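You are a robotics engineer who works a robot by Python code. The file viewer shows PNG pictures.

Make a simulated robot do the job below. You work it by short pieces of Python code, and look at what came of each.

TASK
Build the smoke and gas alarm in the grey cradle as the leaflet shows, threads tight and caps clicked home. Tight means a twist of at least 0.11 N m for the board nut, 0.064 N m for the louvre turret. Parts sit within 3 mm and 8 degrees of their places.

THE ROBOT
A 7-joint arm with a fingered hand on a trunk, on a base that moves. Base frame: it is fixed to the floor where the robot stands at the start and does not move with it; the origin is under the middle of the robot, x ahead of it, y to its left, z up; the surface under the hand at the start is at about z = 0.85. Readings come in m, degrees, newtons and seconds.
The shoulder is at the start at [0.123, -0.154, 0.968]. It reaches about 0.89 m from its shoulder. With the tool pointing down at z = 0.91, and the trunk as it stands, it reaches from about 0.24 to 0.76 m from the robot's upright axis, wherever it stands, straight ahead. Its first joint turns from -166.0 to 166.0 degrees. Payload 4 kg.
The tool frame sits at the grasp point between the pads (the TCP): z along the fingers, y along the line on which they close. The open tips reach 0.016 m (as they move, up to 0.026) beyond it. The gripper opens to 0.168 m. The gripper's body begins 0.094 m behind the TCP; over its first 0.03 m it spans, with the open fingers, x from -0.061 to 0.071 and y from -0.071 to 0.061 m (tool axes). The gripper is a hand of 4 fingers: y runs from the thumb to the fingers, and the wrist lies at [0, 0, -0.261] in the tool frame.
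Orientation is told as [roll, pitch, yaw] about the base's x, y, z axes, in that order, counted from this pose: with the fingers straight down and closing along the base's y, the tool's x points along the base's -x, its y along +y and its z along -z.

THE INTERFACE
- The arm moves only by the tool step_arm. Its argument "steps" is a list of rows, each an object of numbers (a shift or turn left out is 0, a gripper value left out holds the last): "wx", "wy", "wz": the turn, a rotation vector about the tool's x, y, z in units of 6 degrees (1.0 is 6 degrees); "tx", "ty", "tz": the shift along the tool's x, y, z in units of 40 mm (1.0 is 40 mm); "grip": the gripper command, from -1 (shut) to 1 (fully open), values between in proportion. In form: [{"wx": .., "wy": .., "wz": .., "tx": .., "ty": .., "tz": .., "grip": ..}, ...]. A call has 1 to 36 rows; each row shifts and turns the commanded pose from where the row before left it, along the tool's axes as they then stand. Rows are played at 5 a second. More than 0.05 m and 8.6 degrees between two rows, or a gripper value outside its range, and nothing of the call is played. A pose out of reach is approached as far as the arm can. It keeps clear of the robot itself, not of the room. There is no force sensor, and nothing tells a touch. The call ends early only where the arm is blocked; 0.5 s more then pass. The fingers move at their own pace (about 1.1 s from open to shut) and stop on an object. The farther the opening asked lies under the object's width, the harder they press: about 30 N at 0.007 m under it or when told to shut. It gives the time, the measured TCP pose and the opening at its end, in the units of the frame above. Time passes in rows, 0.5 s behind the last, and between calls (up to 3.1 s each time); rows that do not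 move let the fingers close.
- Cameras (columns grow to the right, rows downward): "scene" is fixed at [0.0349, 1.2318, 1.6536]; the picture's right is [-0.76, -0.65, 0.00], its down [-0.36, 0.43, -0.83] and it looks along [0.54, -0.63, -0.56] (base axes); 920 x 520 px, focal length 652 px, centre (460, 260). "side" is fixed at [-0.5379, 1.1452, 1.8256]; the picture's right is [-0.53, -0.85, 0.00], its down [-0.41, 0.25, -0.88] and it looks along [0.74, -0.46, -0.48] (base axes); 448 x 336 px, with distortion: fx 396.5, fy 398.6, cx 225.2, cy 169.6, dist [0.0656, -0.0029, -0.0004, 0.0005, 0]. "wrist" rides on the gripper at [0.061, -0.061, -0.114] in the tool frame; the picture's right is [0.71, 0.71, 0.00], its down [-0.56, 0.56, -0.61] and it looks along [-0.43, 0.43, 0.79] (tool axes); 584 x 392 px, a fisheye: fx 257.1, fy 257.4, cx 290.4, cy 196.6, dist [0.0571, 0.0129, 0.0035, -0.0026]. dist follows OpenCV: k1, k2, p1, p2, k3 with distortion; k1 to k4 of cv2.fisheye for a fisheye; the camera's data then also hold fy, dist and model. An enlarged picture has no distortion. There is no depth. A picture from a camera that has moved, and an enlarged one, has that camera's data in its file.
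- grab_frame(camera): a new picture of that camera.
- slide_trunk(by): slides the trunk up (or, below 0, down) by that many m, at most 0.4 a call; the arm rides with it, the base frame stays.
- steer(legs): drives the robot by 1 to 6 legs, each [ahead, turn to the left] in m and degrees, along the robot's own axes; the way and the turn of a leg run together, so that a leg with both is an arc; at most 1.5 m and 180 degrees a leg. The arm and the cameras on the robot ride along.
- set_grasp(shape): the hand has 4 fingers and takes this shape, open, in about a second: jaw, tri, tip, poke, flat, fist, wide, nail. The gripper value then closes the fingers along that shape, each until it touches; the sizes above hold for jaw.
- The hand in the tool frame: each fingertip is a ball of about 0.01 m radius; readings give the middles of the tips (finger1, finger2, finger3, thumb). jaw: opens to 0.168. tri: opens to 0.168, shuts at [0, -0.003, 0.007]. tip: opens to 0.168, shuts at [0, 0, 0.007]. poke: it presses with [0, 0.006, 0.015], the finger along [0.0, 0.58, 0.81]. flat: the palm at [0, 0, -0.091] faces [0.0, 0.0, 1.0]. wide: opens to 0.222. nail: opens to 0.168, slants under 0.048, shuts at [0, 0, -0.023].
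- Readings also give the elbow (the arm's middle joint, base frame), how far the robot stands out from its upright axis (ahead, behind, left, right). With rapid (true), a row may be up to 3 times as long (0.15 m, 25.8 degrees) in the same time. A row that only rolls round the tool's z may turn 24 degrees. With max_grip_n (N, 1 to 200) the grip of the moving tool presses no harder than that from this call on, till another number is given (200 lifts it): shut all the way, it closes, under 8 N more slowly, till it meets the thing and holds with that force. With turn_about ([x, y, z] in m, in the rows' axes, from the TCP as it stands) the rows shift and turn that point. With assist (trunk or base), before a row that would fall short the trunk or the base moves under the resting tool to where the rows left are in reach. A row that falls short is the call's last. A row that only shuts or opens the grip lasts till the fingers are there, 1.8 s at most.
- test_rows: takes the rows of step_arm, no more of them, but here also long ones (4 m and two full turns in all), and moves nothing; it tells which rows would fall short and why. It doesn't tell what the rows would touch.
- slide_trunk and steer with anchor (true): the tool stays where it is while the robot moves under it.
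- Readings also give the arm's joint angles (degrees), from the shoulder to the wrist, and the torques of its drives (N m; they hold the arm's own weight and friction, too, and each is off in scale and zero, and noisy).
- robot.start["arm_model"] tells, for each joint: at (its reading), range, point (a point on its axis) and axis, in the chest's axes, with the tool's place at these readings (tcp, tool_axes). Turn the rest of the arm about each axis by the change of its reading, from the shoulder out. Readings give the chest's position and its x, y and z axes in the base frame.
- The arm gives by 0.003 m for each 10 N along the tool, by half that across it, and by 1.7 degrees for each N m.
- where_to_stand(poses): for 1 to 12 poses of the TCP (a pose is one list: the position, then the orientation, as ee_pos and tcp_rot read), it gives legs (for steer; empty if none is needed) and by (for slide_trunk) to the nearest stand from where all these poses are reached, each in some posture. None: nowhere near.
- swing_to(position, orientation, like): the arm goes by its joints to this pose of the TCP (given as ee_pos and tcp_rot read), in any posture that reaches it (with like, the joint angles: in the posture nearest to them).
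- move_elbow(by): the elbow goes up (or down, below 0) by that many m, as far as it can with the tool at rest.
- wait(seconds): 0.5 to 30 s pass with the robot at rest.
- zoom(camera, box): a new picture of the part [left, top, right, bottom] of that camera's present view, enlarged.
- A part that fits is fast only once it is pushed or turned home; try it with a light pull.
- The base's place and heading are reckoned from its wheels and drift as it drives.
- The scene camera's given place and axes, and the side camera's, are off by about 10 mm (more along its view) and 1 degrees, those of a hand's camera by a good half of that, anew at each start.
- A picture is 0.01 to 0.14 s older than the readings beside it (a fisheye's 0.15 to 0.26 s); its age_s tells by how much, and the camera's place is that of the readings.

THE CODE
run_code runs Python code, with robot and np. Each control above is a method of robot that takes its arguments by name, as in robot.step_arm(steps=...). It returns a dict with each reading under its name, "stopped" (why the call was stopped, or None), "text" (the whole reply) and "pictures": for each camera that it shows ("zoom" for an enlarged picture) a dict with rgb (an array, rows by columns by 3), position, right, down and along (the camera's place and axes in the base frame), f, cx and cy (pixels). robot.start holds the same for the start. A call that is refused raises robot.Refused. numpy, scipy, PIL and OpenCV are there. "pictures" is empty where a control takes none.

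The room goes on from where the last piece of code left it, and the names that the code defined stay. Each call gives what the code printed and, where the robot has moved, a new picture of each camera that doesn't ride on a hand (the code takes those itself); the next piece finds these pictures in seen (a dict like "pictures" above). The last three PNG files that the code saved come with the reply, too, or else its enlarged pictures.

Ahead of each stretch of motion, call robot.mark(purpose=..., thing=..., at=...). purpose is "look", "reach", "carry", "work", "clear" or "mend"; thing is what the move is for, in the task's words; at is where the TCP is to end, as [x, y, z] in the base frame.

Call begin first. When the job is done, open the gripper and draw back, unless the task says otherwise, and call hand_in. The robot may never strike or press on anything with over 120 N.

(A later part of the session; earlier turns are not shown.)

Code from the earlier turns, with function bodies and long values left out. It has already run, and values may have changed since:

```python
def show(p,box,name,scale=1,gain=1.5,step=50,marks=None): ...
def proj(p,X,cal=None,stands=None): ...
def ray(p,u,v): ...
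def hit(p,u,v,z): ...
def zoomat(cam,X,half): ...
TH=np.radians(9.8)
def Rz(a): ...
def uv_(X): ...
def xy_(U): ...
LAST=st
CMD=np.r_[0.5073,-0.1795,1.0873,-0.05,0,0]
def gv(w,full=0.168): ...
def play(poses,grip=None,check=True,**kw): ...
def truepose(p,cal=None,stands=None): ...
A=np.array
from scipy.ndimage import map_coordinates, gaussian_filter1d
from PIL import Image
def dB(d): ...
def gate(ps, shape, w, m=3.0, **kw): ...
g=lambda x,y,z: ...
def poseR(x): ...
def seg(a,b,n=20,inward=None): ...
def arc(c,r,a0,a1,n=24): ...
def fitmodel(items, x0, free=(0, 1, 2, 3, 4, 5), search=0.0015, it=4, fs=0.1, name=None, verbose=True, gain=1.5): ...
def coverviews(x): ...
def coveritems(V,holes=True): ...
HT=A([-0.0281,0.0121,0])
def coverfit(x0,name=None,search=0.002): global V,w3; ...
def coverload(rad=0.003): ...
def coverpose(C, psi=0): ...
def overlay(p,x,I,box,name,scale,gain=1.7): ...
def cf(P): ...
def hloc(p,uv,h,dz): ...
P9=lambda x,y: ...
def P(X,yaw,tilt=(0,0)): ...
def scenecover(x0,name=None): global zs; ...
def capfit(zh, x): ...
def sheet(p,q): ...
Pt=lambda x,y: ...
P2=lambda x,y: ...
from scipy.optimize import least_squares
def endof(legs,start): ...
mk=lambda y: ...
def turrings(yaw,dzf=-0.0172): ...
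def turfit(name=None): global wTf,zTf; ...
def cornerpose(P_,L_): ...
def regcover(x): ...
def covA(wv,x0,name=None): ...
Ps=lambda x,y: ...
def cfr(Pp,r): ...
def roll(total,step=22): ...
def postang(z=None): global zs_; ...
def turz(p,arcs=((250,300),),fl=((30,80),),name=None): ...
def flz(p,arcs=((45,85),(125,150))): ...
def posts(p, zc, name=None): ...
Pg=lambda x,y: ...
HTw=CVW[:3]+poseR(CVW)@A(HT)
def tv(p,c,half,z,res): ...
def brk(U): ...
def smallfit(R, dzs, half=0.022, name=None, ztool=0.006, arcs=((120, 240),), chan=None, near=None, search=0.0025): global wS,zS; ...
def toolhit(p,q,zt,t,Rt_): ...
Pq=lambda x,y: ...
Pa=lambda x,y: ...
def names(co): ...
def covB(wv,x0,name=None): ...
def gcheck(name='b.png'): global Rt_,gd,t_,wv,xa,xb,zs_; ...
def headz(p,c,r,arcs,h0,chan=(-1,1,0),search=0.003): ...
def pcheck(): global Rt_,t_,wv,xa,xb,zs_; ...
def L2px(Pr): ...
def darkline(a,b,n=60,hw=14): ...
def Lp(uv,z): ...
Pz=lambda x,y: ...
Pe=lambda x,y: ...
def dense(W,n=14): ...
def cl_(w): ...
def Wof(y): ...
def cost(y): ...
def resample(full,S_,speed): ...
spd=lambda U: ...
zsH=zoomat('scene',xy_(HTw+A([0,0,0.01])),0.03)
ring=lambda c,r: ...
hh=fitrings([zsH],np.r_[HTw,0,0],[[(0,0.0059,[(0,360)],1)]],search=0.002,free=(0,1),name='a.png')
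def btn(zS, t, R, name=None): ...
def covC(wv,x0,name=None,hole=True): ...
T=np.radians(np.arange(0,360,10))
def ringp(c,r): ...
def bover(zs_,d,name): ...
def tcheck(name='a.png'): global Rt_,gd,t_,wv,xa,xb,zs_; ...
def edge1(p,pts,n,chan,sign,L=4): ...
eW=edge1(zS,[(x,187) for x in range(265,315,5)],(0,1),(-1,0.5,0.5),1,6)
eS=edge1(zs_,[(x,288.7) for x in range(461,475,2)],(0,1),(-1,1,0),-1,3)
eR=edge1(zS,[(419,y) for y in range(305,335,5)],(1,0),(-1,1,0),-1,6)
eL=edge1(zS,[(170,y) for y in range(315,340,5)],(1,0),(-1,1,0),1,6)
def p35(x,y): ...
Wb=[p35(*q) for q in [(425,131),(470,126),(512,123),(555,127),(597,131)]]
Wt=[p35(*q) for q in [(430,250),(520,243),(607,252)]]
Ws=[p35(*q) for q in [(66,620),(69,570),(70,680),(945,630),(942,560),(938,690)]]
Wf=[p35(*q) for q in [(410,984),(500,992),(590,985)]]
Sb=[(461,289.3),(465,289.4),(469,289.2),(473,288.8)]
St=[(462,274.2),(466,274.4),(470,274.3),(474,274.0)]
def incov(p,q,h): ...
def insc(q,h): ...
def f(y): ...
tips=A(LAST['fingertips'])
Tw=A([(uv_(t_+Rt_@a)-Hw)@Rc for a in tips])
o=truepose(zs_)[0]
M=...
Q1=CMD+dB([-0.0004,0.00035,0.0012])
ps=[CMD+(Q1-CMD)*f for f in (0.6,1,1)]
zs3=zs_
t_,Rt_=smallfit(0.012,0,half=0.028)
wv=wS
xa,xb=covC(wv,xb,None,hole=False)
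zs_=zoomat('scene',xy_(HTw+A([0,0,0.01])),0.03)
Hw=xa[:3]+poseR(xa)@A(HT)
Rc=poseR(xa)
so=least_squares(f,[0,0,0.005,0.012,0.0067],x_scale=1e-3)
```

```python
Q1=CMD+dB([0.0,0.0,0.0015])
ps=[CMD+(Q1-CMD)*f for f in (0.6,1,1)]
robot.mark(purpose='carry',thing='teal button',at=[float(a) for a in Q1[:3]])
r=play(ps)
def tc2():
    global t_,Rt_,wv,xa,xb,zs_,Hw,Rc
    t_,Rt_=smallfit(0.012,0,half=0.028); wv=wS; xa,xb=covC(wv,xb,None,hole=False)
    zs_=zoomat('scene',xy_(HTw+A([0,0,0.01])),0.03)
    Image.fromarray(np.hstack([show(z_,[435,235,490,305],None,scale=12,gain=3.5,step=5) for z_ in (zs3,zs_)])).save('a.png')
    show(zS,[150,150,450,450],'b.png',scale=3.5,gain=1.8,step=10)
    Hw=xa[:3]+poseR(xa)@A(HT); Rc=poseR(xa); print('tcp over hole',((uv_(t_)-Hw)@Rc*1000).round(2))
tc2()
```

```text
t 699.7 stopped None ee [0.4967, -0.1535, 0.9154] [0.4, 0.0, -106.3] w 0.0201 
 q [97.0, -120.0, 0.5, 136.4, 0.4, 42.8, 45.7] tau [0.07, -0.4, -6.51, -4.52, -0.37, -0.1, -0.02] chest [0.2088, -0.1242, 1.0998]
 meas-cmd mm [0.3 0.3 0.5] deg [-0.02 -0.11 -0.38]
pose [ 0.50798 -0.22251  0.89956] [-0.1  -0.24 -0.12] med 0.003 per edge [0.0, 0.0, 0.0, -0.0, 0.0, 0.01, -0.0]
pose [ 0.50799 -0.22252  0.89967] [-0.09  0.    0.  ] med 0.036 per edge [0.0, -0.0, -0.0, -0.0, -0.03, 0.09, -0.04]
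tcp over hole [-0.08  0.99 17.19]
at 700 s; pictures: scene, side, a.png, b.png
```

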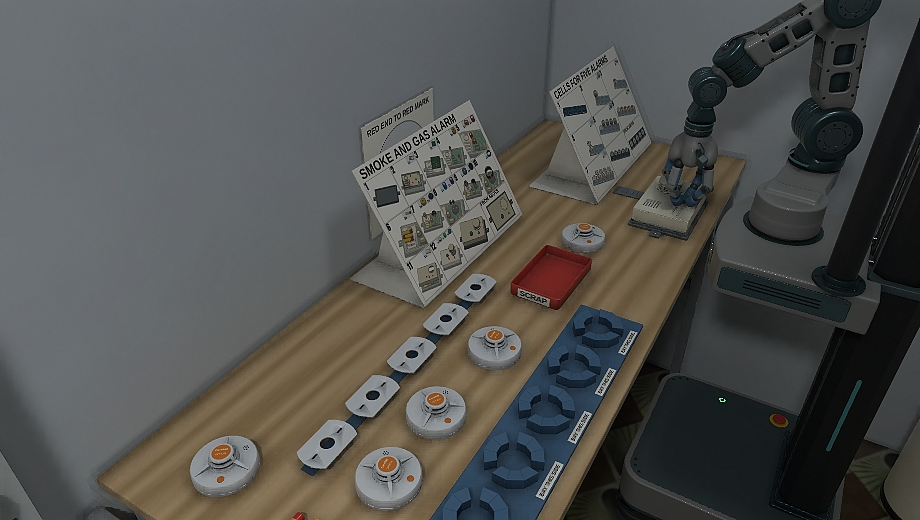

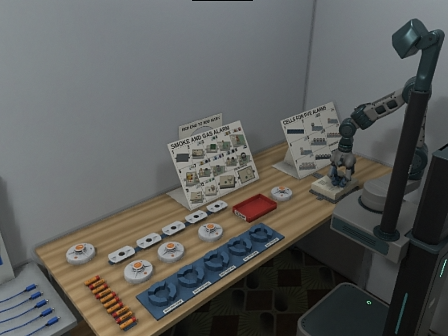

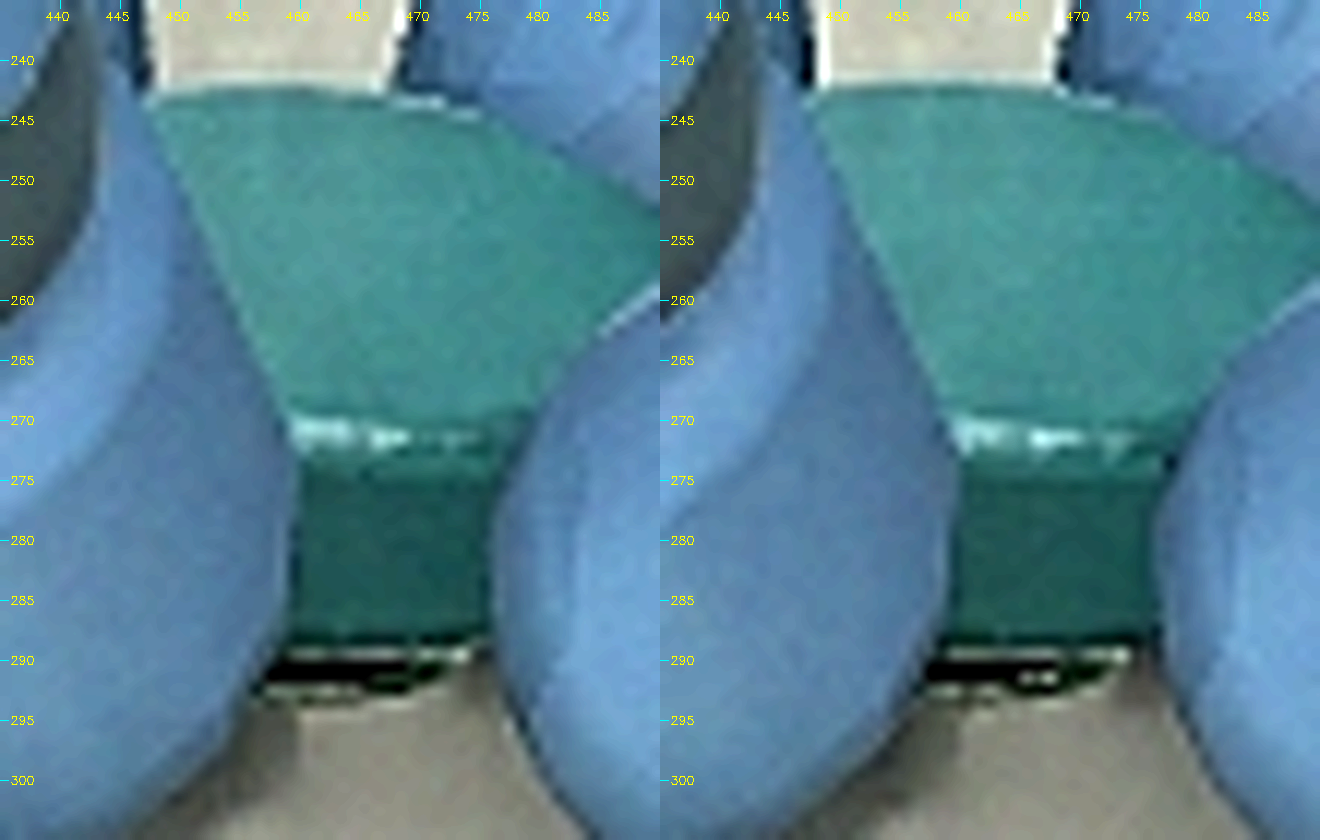

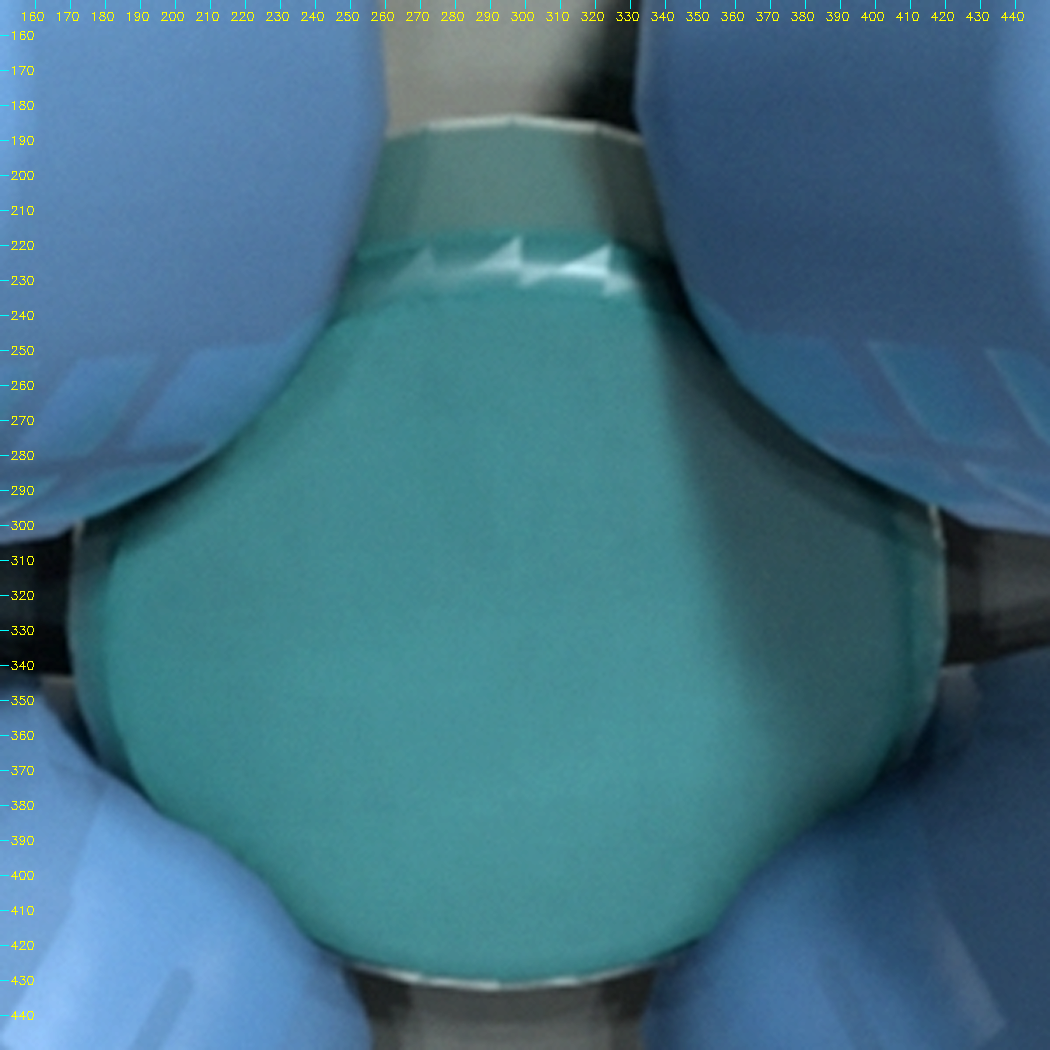

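```python
Q1=CMD+dB([-0.0006,0.00045,0.0006])
ps=[CMD+(Q1-CMD)*f for f in (1,1,1)]
robot.mark(purpose='carry',thing='teal button',at=[float(a) for a in Q1[:3]])
r=play(ps)
tc2()
```

```text
t 700.9 stopped None ee [0.496, -0.1532, 0.9161] [0.4, 0.0, -106.3] w 0.0199 
 q [96.9, -120.2, 0.3, 136.4, 0.4, 43.0, 45.8] tau [-0.13, -0.66, -6.87, -4.77, -0.75, 0.03, 0.02] chest [0.2089, -0.1242, 1.0998]
 meas-cmd mm [0.2 0.2 0.6] deg [-0.02 -0.11 -0.38]
pose [ 0.50651 -0.22235  0.89906] [-0.12 -0.2  -0.02] med 0.005 per edge [0.01, -0.0, -0.0, 0.0, -0.02, 0.01, -0.0]
pose [ 0.50653 -0.22235  0.89918] [-0.13  0.    0.  ] med 0.038 per edge [-0.04, 0.05, -0.0, -0.04, -0.04, 0.25, 0.09]
tcp over hole [-0.26  1.26 18.01]
at 701 s; pictures: scene, side, a.png, b.png
```

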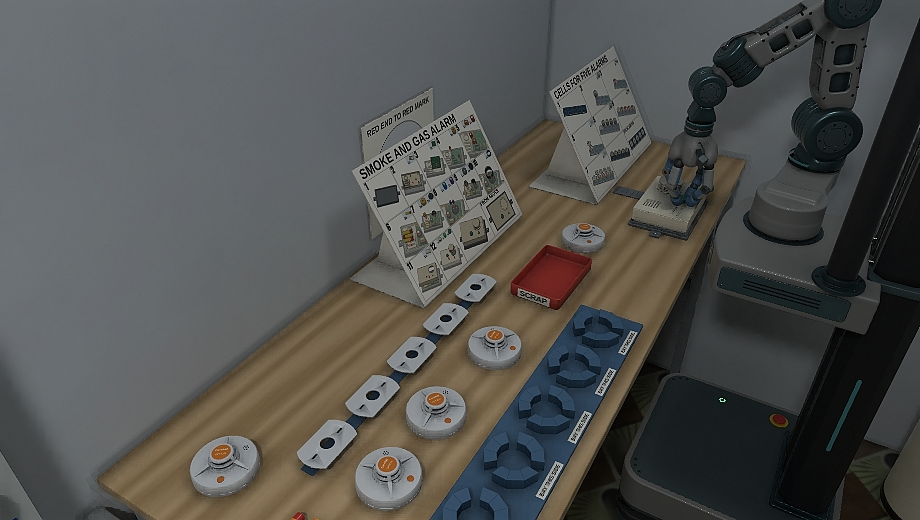

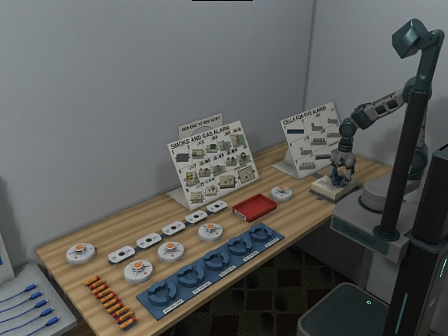

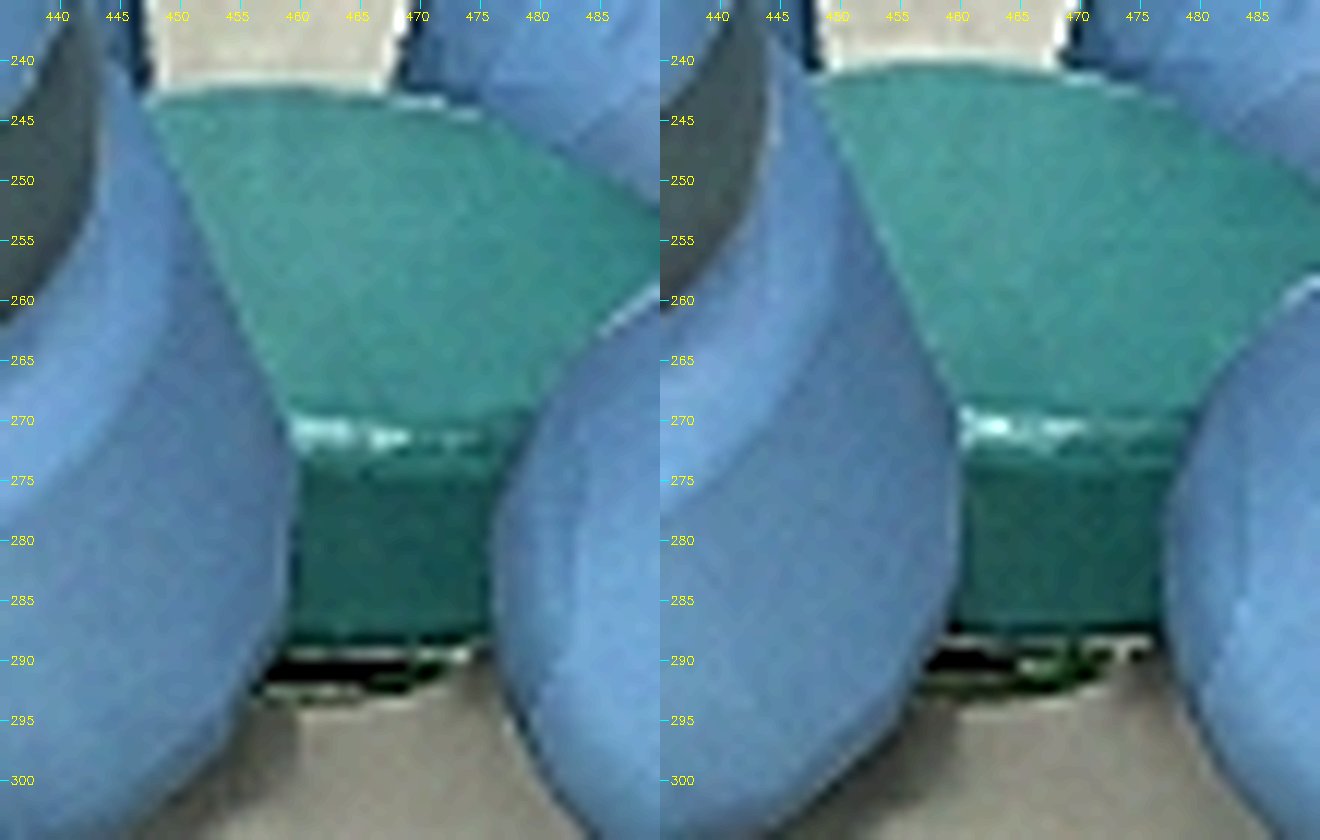

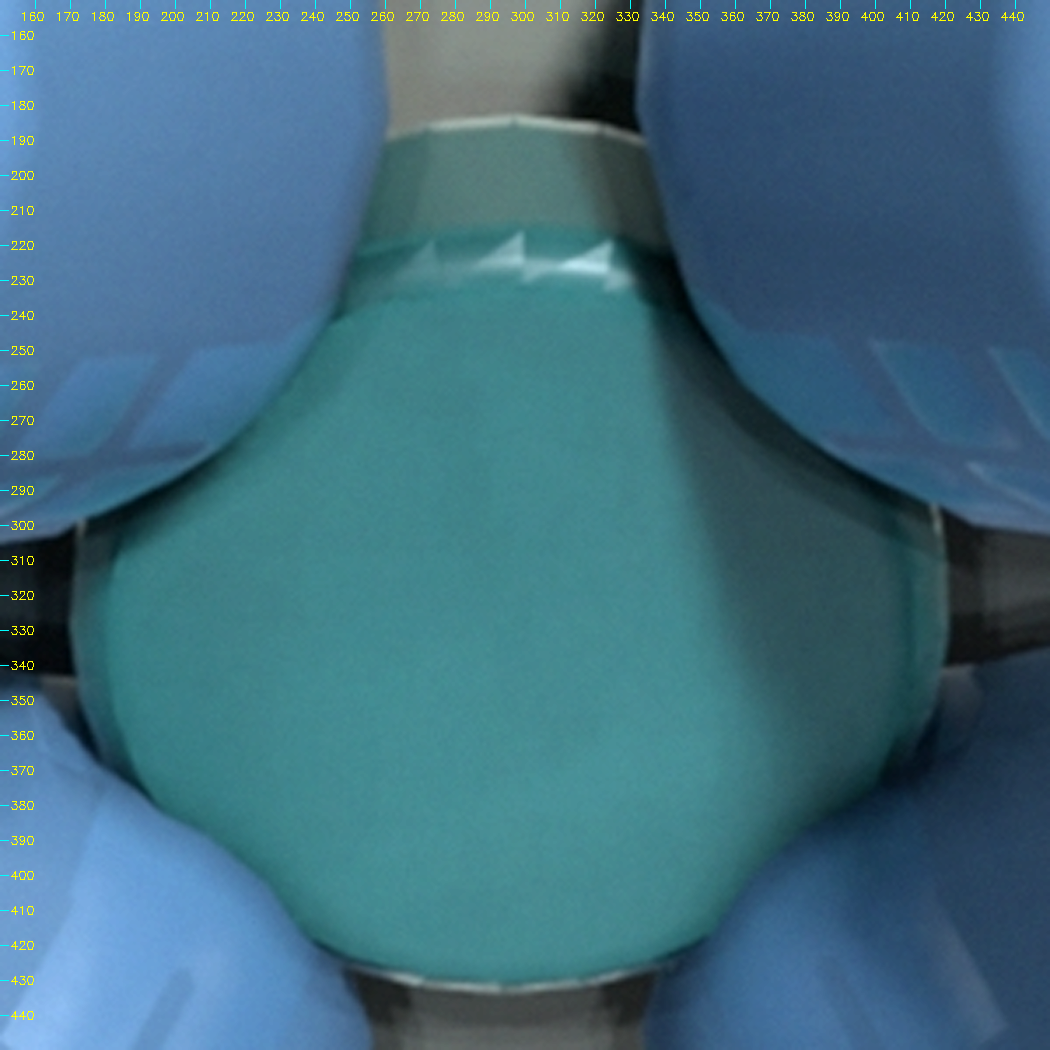

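```python
Q1=CMD+dB([-0.0003,0.0001,-0.0002])
ps=[Q1,Q1,Q1,Q1]
gate(ps,'jaw',0.028,m=3,skip=('cover',))
robot.mark(purpose='carry',thing='teal button',at=[float(a) for a in Q1[:3]])
r=play(ps,grip=[gv(0.012),gv(0.012),gv(0.027),gv(0.027)])
tc2(); print(LAST['fingertips'])
```

```text
clearance [(6.7, 'turB', 'f27', 0), (9.0, 'turF', 'f28', 0), (15.3, 'greenS', 'f37', 0)]
t 702.4 stopped None ee [0.495, -0.1521, 0.9154] [0.3, 0.0, -106.2] w 0.0262 
 q [96.9, -120.3, 0.3, 136.5, 0.3, 42.9, 46.0] tau [0.55, 0.0, -6.55, -4.75, -0.07, -0.01, -0.02] chest [0.2088, -0.1241, 1.0998]
 meas-cmd mm [-0.5  1.2  0.1] deg [ 0.08 -0.08 -0.29]
pose [ 0.50587 -0.22325  0.89756] [-0.15 -0.14 -0.13] med 0.002 per edge [0.0, 0.0, -0.0, -0.0, 0.0, 0.01, -0.01]
pose [ 0.50587 -0.22326  0.89761] [-0.14  0.    0.  ] med 0.038 per edge [0.04, -0.0, 0.0, 0.03, -0.0, -0.0, -0.11]
tcp over hole [-0.92  2.35 17.89]
[[0.0215, -0.0006, 0.0068], [-0.0006, 0.0227, 0.0074], [-0.022, 0.0006, 0.0067], [-0.0001, -0.0229, 0.0073]]
at 702 s; pictures: scene, side, a.png, b.png
```

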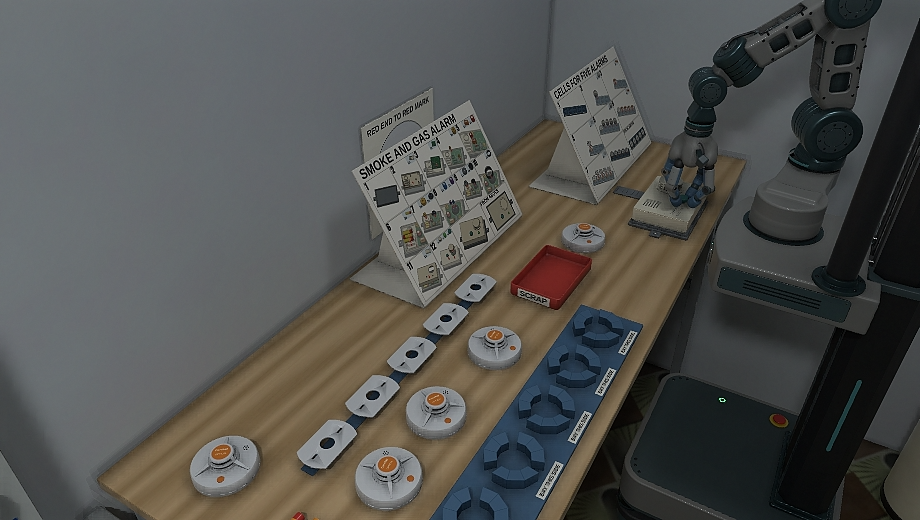

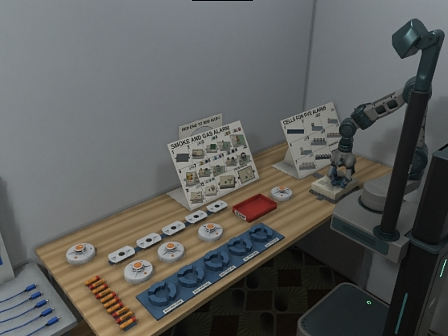

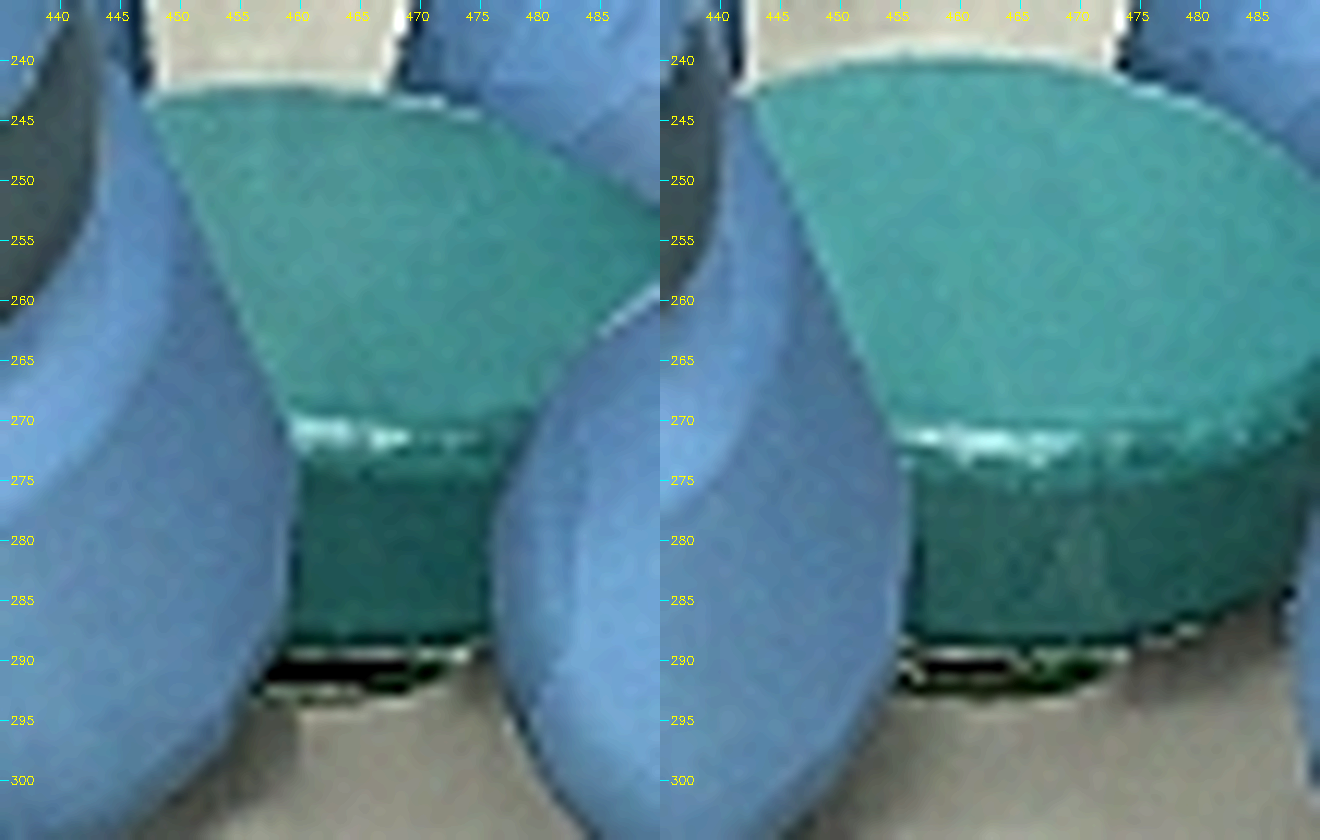

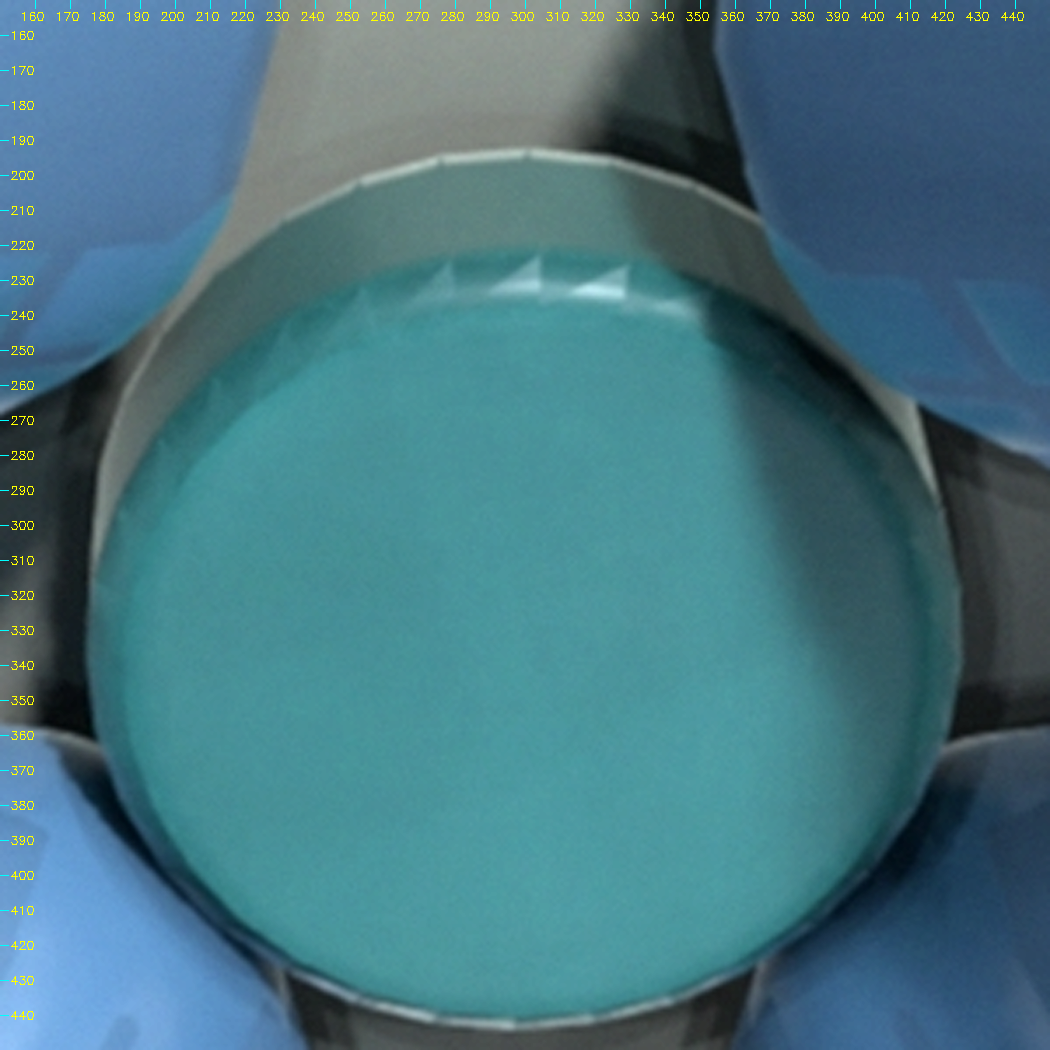

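```python
def fitbtn(Wb,Wt,Sb,St,Sf,Wtop=(),Stop=(),r=0.01215,H=0.00667,verbose=True):
    def rays(p,qs,sc):
        out=[]
        for q in qs:
            o,d=ray(p,*q)
            if sc: out.append((uv_(o)-hh[:3],Rz(-TH)@d))
            else: out.append(((uv_(o)-Hw)@Rc,(Rz(-TH)@d)@Rc))
        return out
    G=[(rays(zS,Wb,0),0,r,1),(rays(zS,Wt,0),H,r,1),(rays(zs_,Sb,1),0,r,.5),(rays(zs_,St,1),H,r,.5),(rays(zs_,Sf,1),H+0.0012,r-0.0009,.3)]
    def f(y):
        n=A([y[3],y[4],1]); n/=np.linalg.norm(n); out=[]
        for rs,dz,rr,w in G:
            c=y[:3]+n*dz
            for o,d in rs: out.append((np.linalg.norm(o+d*((c-o)@n)/(d@n)-c)-rr)*1000*w)
        return A(out)
    so=least_squares(f,[0,0,0.005,0,0],x_scale=[1e-3]*3+[.05]*2); print('underside centre',(so.x[:3]*1000).round(2),'tilt',np.degrees(so.x[3:]).round(1),so.fun.round(2)); return so.x
def p12(x,y): return A([(x-660+.5)/12-.5+435,(y+.5)/12-.5+235])
Wb=[p35(*q) for q in [(360,183),(443,158),(528,151),(612,159),(695,184),(760,218),(285,218),(160,333),(125,400),(103,470),(918,402)]]
Wt=[p35(*q) for q in [(365,288),(455,259),(540,253),(630,263),(88,640),(94,730),(961,600),(957,690),(360,998),(435,1019),(515,1026),(595,1021),(670,1002)]]
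Sb=[p12(*q) for q in [(920,642),(980,649),(1050,650),(1120,644),(1180,630),(1250,604)]]
St=[p12(*q) for q in [(930,478),(1000,487),(1070,488),(1150,478),(1220,455)]]
Sf=[p12(*q) for q in [(770,88),(850,63),(940,55),(1020,59),(1110,74)]]
yb=fitbtn(Wb,Wt,Sb,St,Sf)
yb2=fitbtn(Wb,Wt,Sb,St,[])
show(zs_,[420,225,510,310],'a.png',scale=11,gain=3.5,step=5)
```

```text
underside centre [ 0.44 -0.01  6.01] tilt [0.3 4.8] [-0.08 -0.01 -0.01 -0.02 -0.05 -0.1  -0.05 -0.06 -0.14 -0.14 -0.07 -0.08
  0.07  0.05  0.01 -0.09 -0.01 -0.16 -0.18 -0.19 -0.12 -0.1  -0.06 -0.09
 -0.24 -0.18 -0.12 -0.06 -0.05  0.03  0.1   0.15  0.16  0.1  -0.05 -0.15
 -0.    0.08  0.13  0.2 ]
underside centre [ 0.48 -0.02  5.92] tilt [0.1 4.4] [-0.07  0.   -0.   -0.01 -0.05 -0.1  -0.04 -0.05 -0.11 -0.11 -0.1  -0.06
  0.1   0.09  0.06 -0.09  0.   -0.14 -0.18 -0.13 -0.07 -0.06 -0.03 -0.07
 -0.25 -0.19 -0.15 -0.09 -0.08  0.    0.11  0.16  0.16  0.08 -0.08]
at 702 s; pictures: a.png
```

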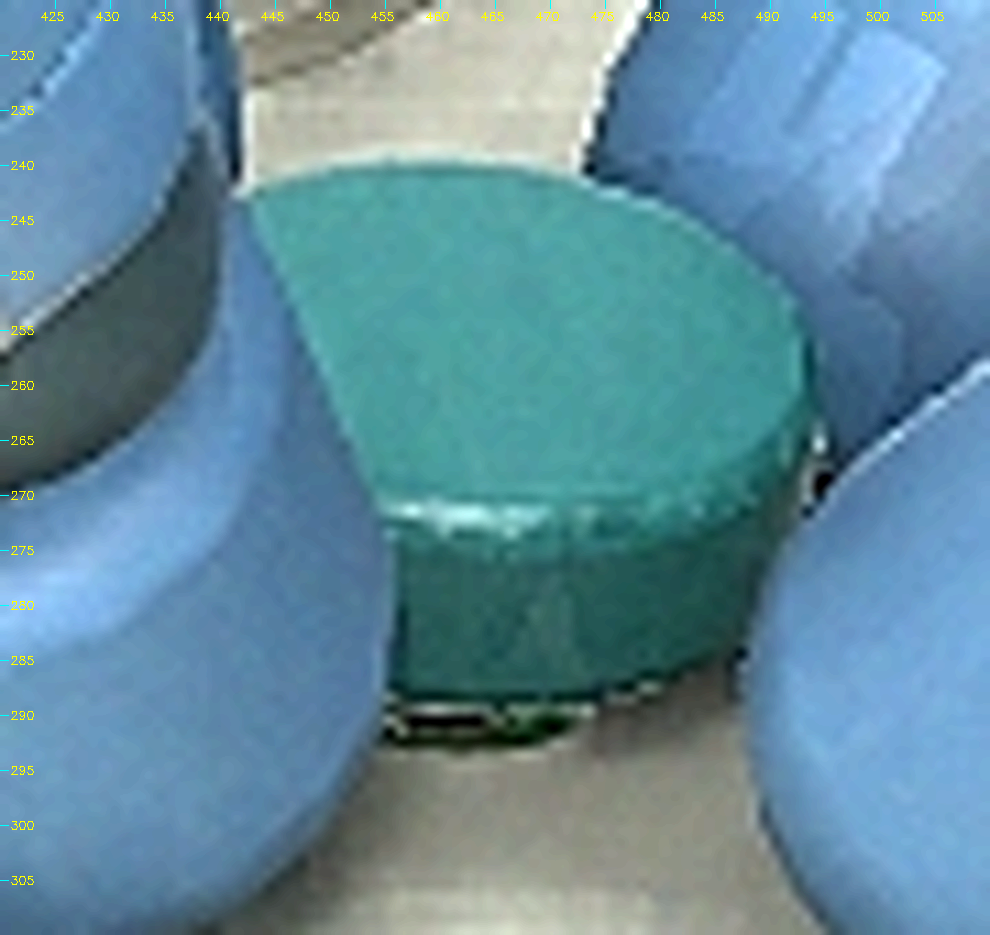

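```python
Q1=CMD+dB([-0.0004,0.0003,-0.0008])
ps=[Q1,Q1,Q1]
robot.mark(purpose='carry',thing='teal button',at=[float(a) for a in Q1[:3]])
zs4=zs_; zS4=zS
r=play(ps)
zs3=zs4
tc2(); print(LAST['fingertips'])
```

```text
t 703.2 stopped None ee [0.4946, -0.1516, 0.9149] [0.5, 0.0, -106.2] w 0.0259 
 q [96.9, -120.4, 0.4, 136.5, 0.4, 42.9, 46.2] tau [-0.07, 0.29, -6.94, -4.83, -0.2, 0.08, -0.05] chest [0.2088, -0.1241, 1.0998]
 meas-cmd mm [-0.4  1.5  0.4] deg [ 0.08 -0.14 -0.48]
pose [ 0.50651 -0.22248  0.89861] [-0.06 -0.03 -0.13] med 0.002 per edge [0.0, -0.0, -0.0, -0.0, -0.0, -0.18, -0.0]
pose [ 0.50649 -0.22249  0.89853] [-0.06  0.    0.  ] med 0.037 per edge [0.04, -0.0, -0.0, 0.04, 0.0, -0.24, -0.25]
tcp over hole [-1.2  2.8 17.2]
[[0.0228, -0.0007, 0.0074], [-0.0006, 0.0227, 0.0074], [-0.023, 0.0003, 0.0069], [-0.0001, -0.0229, 0.0073]]
at 703 s; pictures: scene, side, a.png, b.png
```

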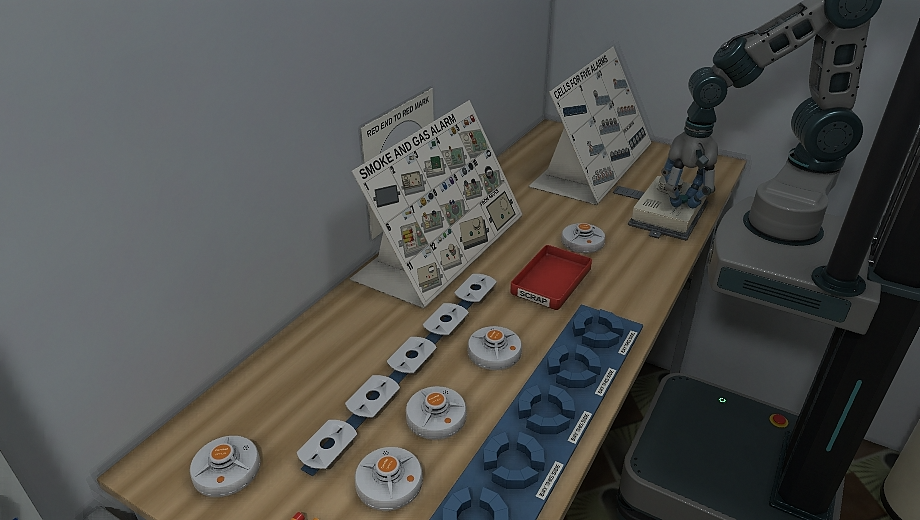

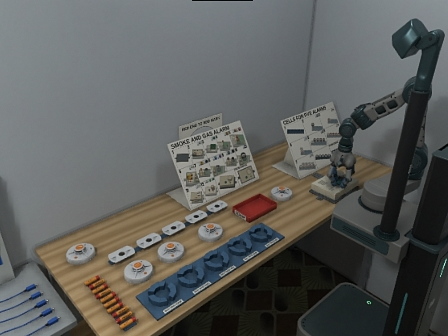

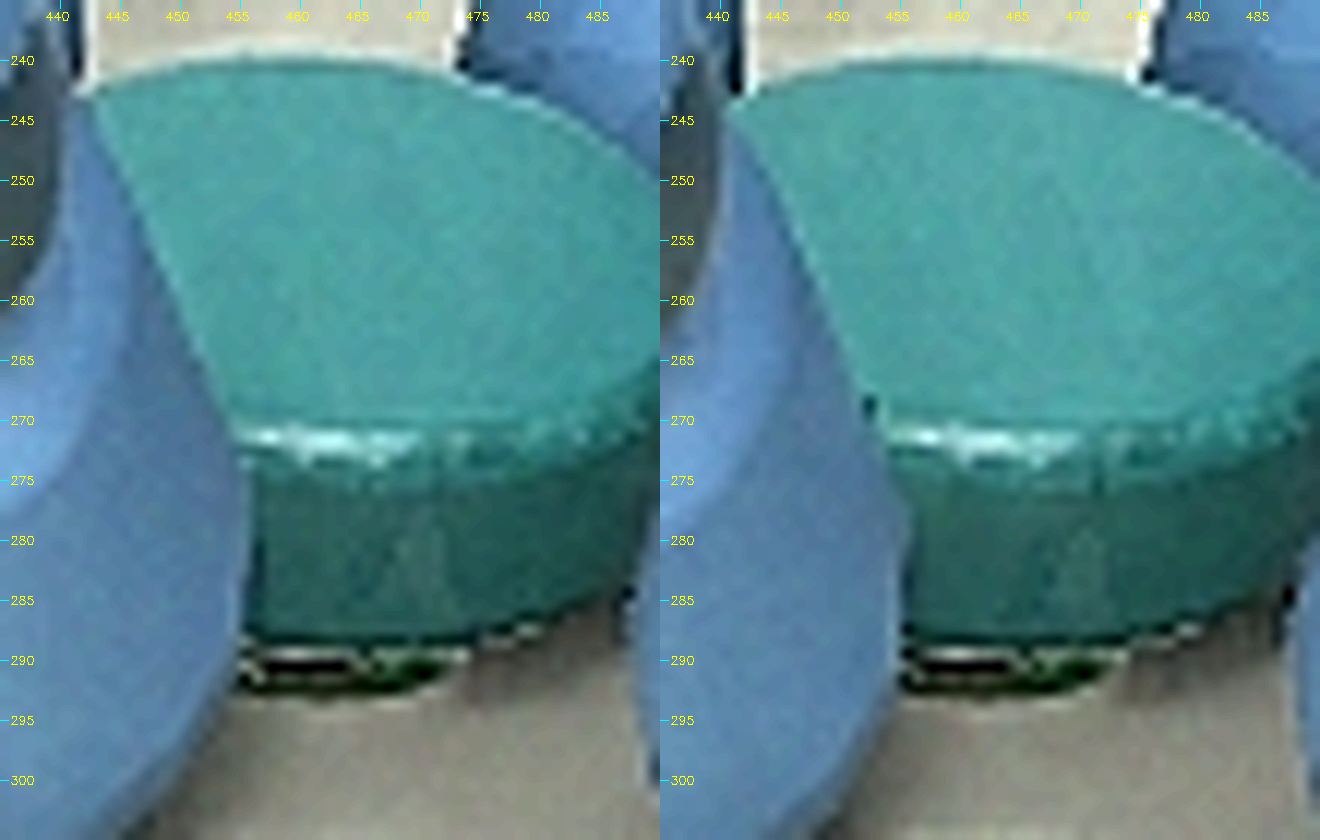

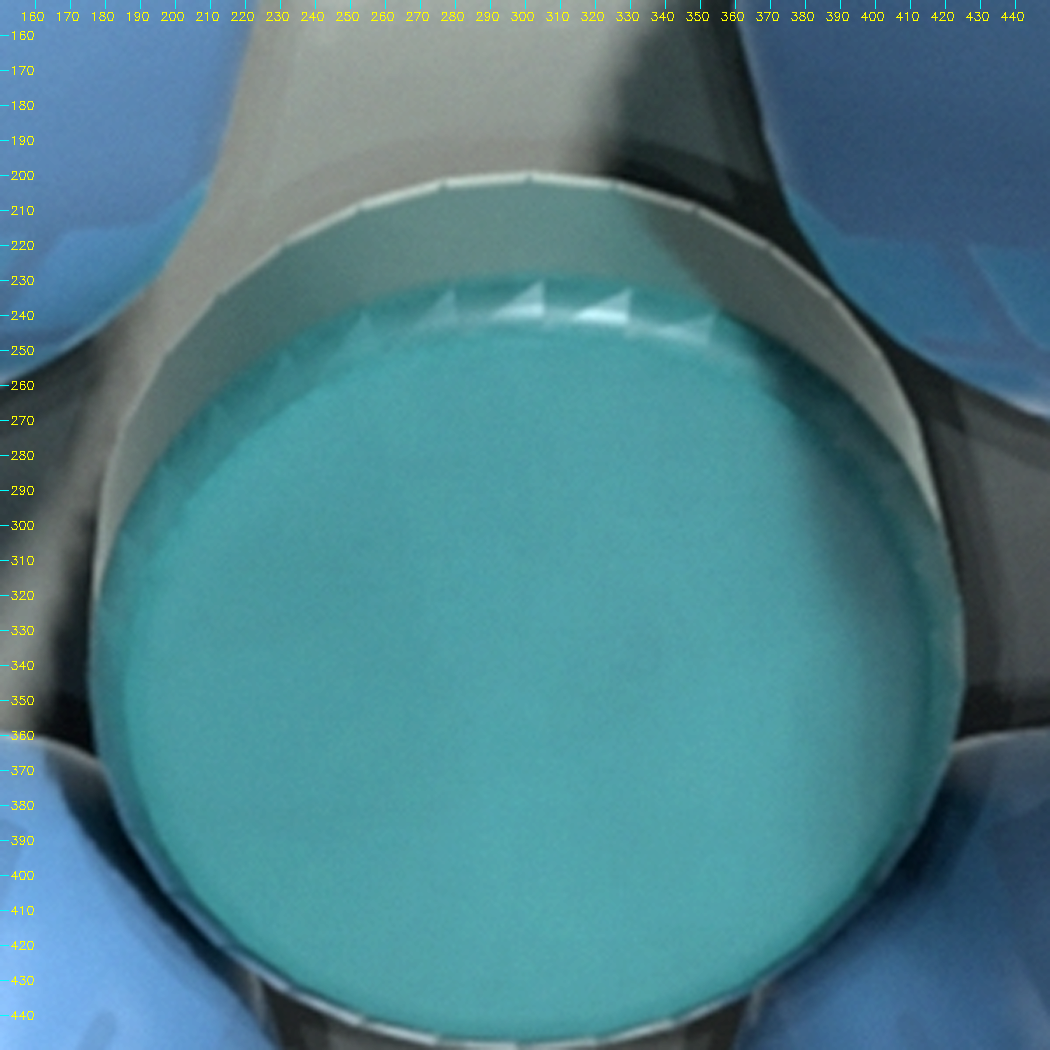

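```python
Q0=CMD.copy()
ps=[Q0+dB([0.0003,-0.0004,0.0003]),Q0+dB([0.0006,-0.0009,0.0008]),Q0+dB([0.001,-0.0015,0.005]),Q0+dB([0.0014,-0.002,0.012]),Q0+dB([0.0015,-0.0022,0.0175]),Q0+dB([0.0015,-0.0022,0.0175])]
gate(ps,'jaw',0.032,m=3,skip=('cover',))
robot.mark(purpose='reach',thing='teal button',at=[float(a) for a in ps[-1][:3]])
r=play(ps,grip=gv(0.032))
zs3=zs_
t_,Rt_=smallfit(0.012,0,half=0.028,ztool=0.022); wv=wS; xa,xb=covC(wv,xb,'c.png',hole=False)
Hw=xa[:3]+poseR(xa)@A(HT); Rc=poseR(xa); print('tcp over hole',((uv_(t_)-Hw)@Rc*1000).round(2))
zs_=zoomat('scene',xy_(HTw+A([0,0,0.01])),0.03)
show(zs_,[420,225,510,310],'a.png',scale=11,gain=3,step=5)
show(zS,[130,130,450,450],'b.png',scale=3.5,gain=1.5,step=10)
```

```text
clearance [(4.6, 'turB', 'f27', 9), (7.4, 'turF', 'f28', 7), (13.3, 'greenS', 'f37', 7)]
t 705.0 stopped None ee [0.4978, -0.1541, 0.934] [0.5, 0.1, -106.2] w 0.0311 
 q [96.8, -119.8, -2.4, 135.2, 0.3, 46.9, 45.6] tau [-0.12, -0.41, -6.52, -4.91, 0.04, 0.06, 0.04] chest [0.2088, -0.1241, 1.0998]
 meas-cmd mm [1. 1. 2.] deg [ 0.08 -0.04 -0.51]
pose [ 0.50652 -0.22318  0.89928] [-0.12 -0.17 -0.09] med 0.002 per edge [0.0, -0.0, 0.0, 0.0, 0.0, -0.01, 0.01]
pose [ 0.50652 -0.2232   0.89934] [-0.11  0.    0.  ] med 0.036 per edge [0.0, 0.0, 0.0, 0.0, -0.02, 0.06, -0.04]
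tcp over hole [ 0.65  0.61 34.7 ]
at 705 s; pictures: scene, side, c.png, a.png, b.png
```

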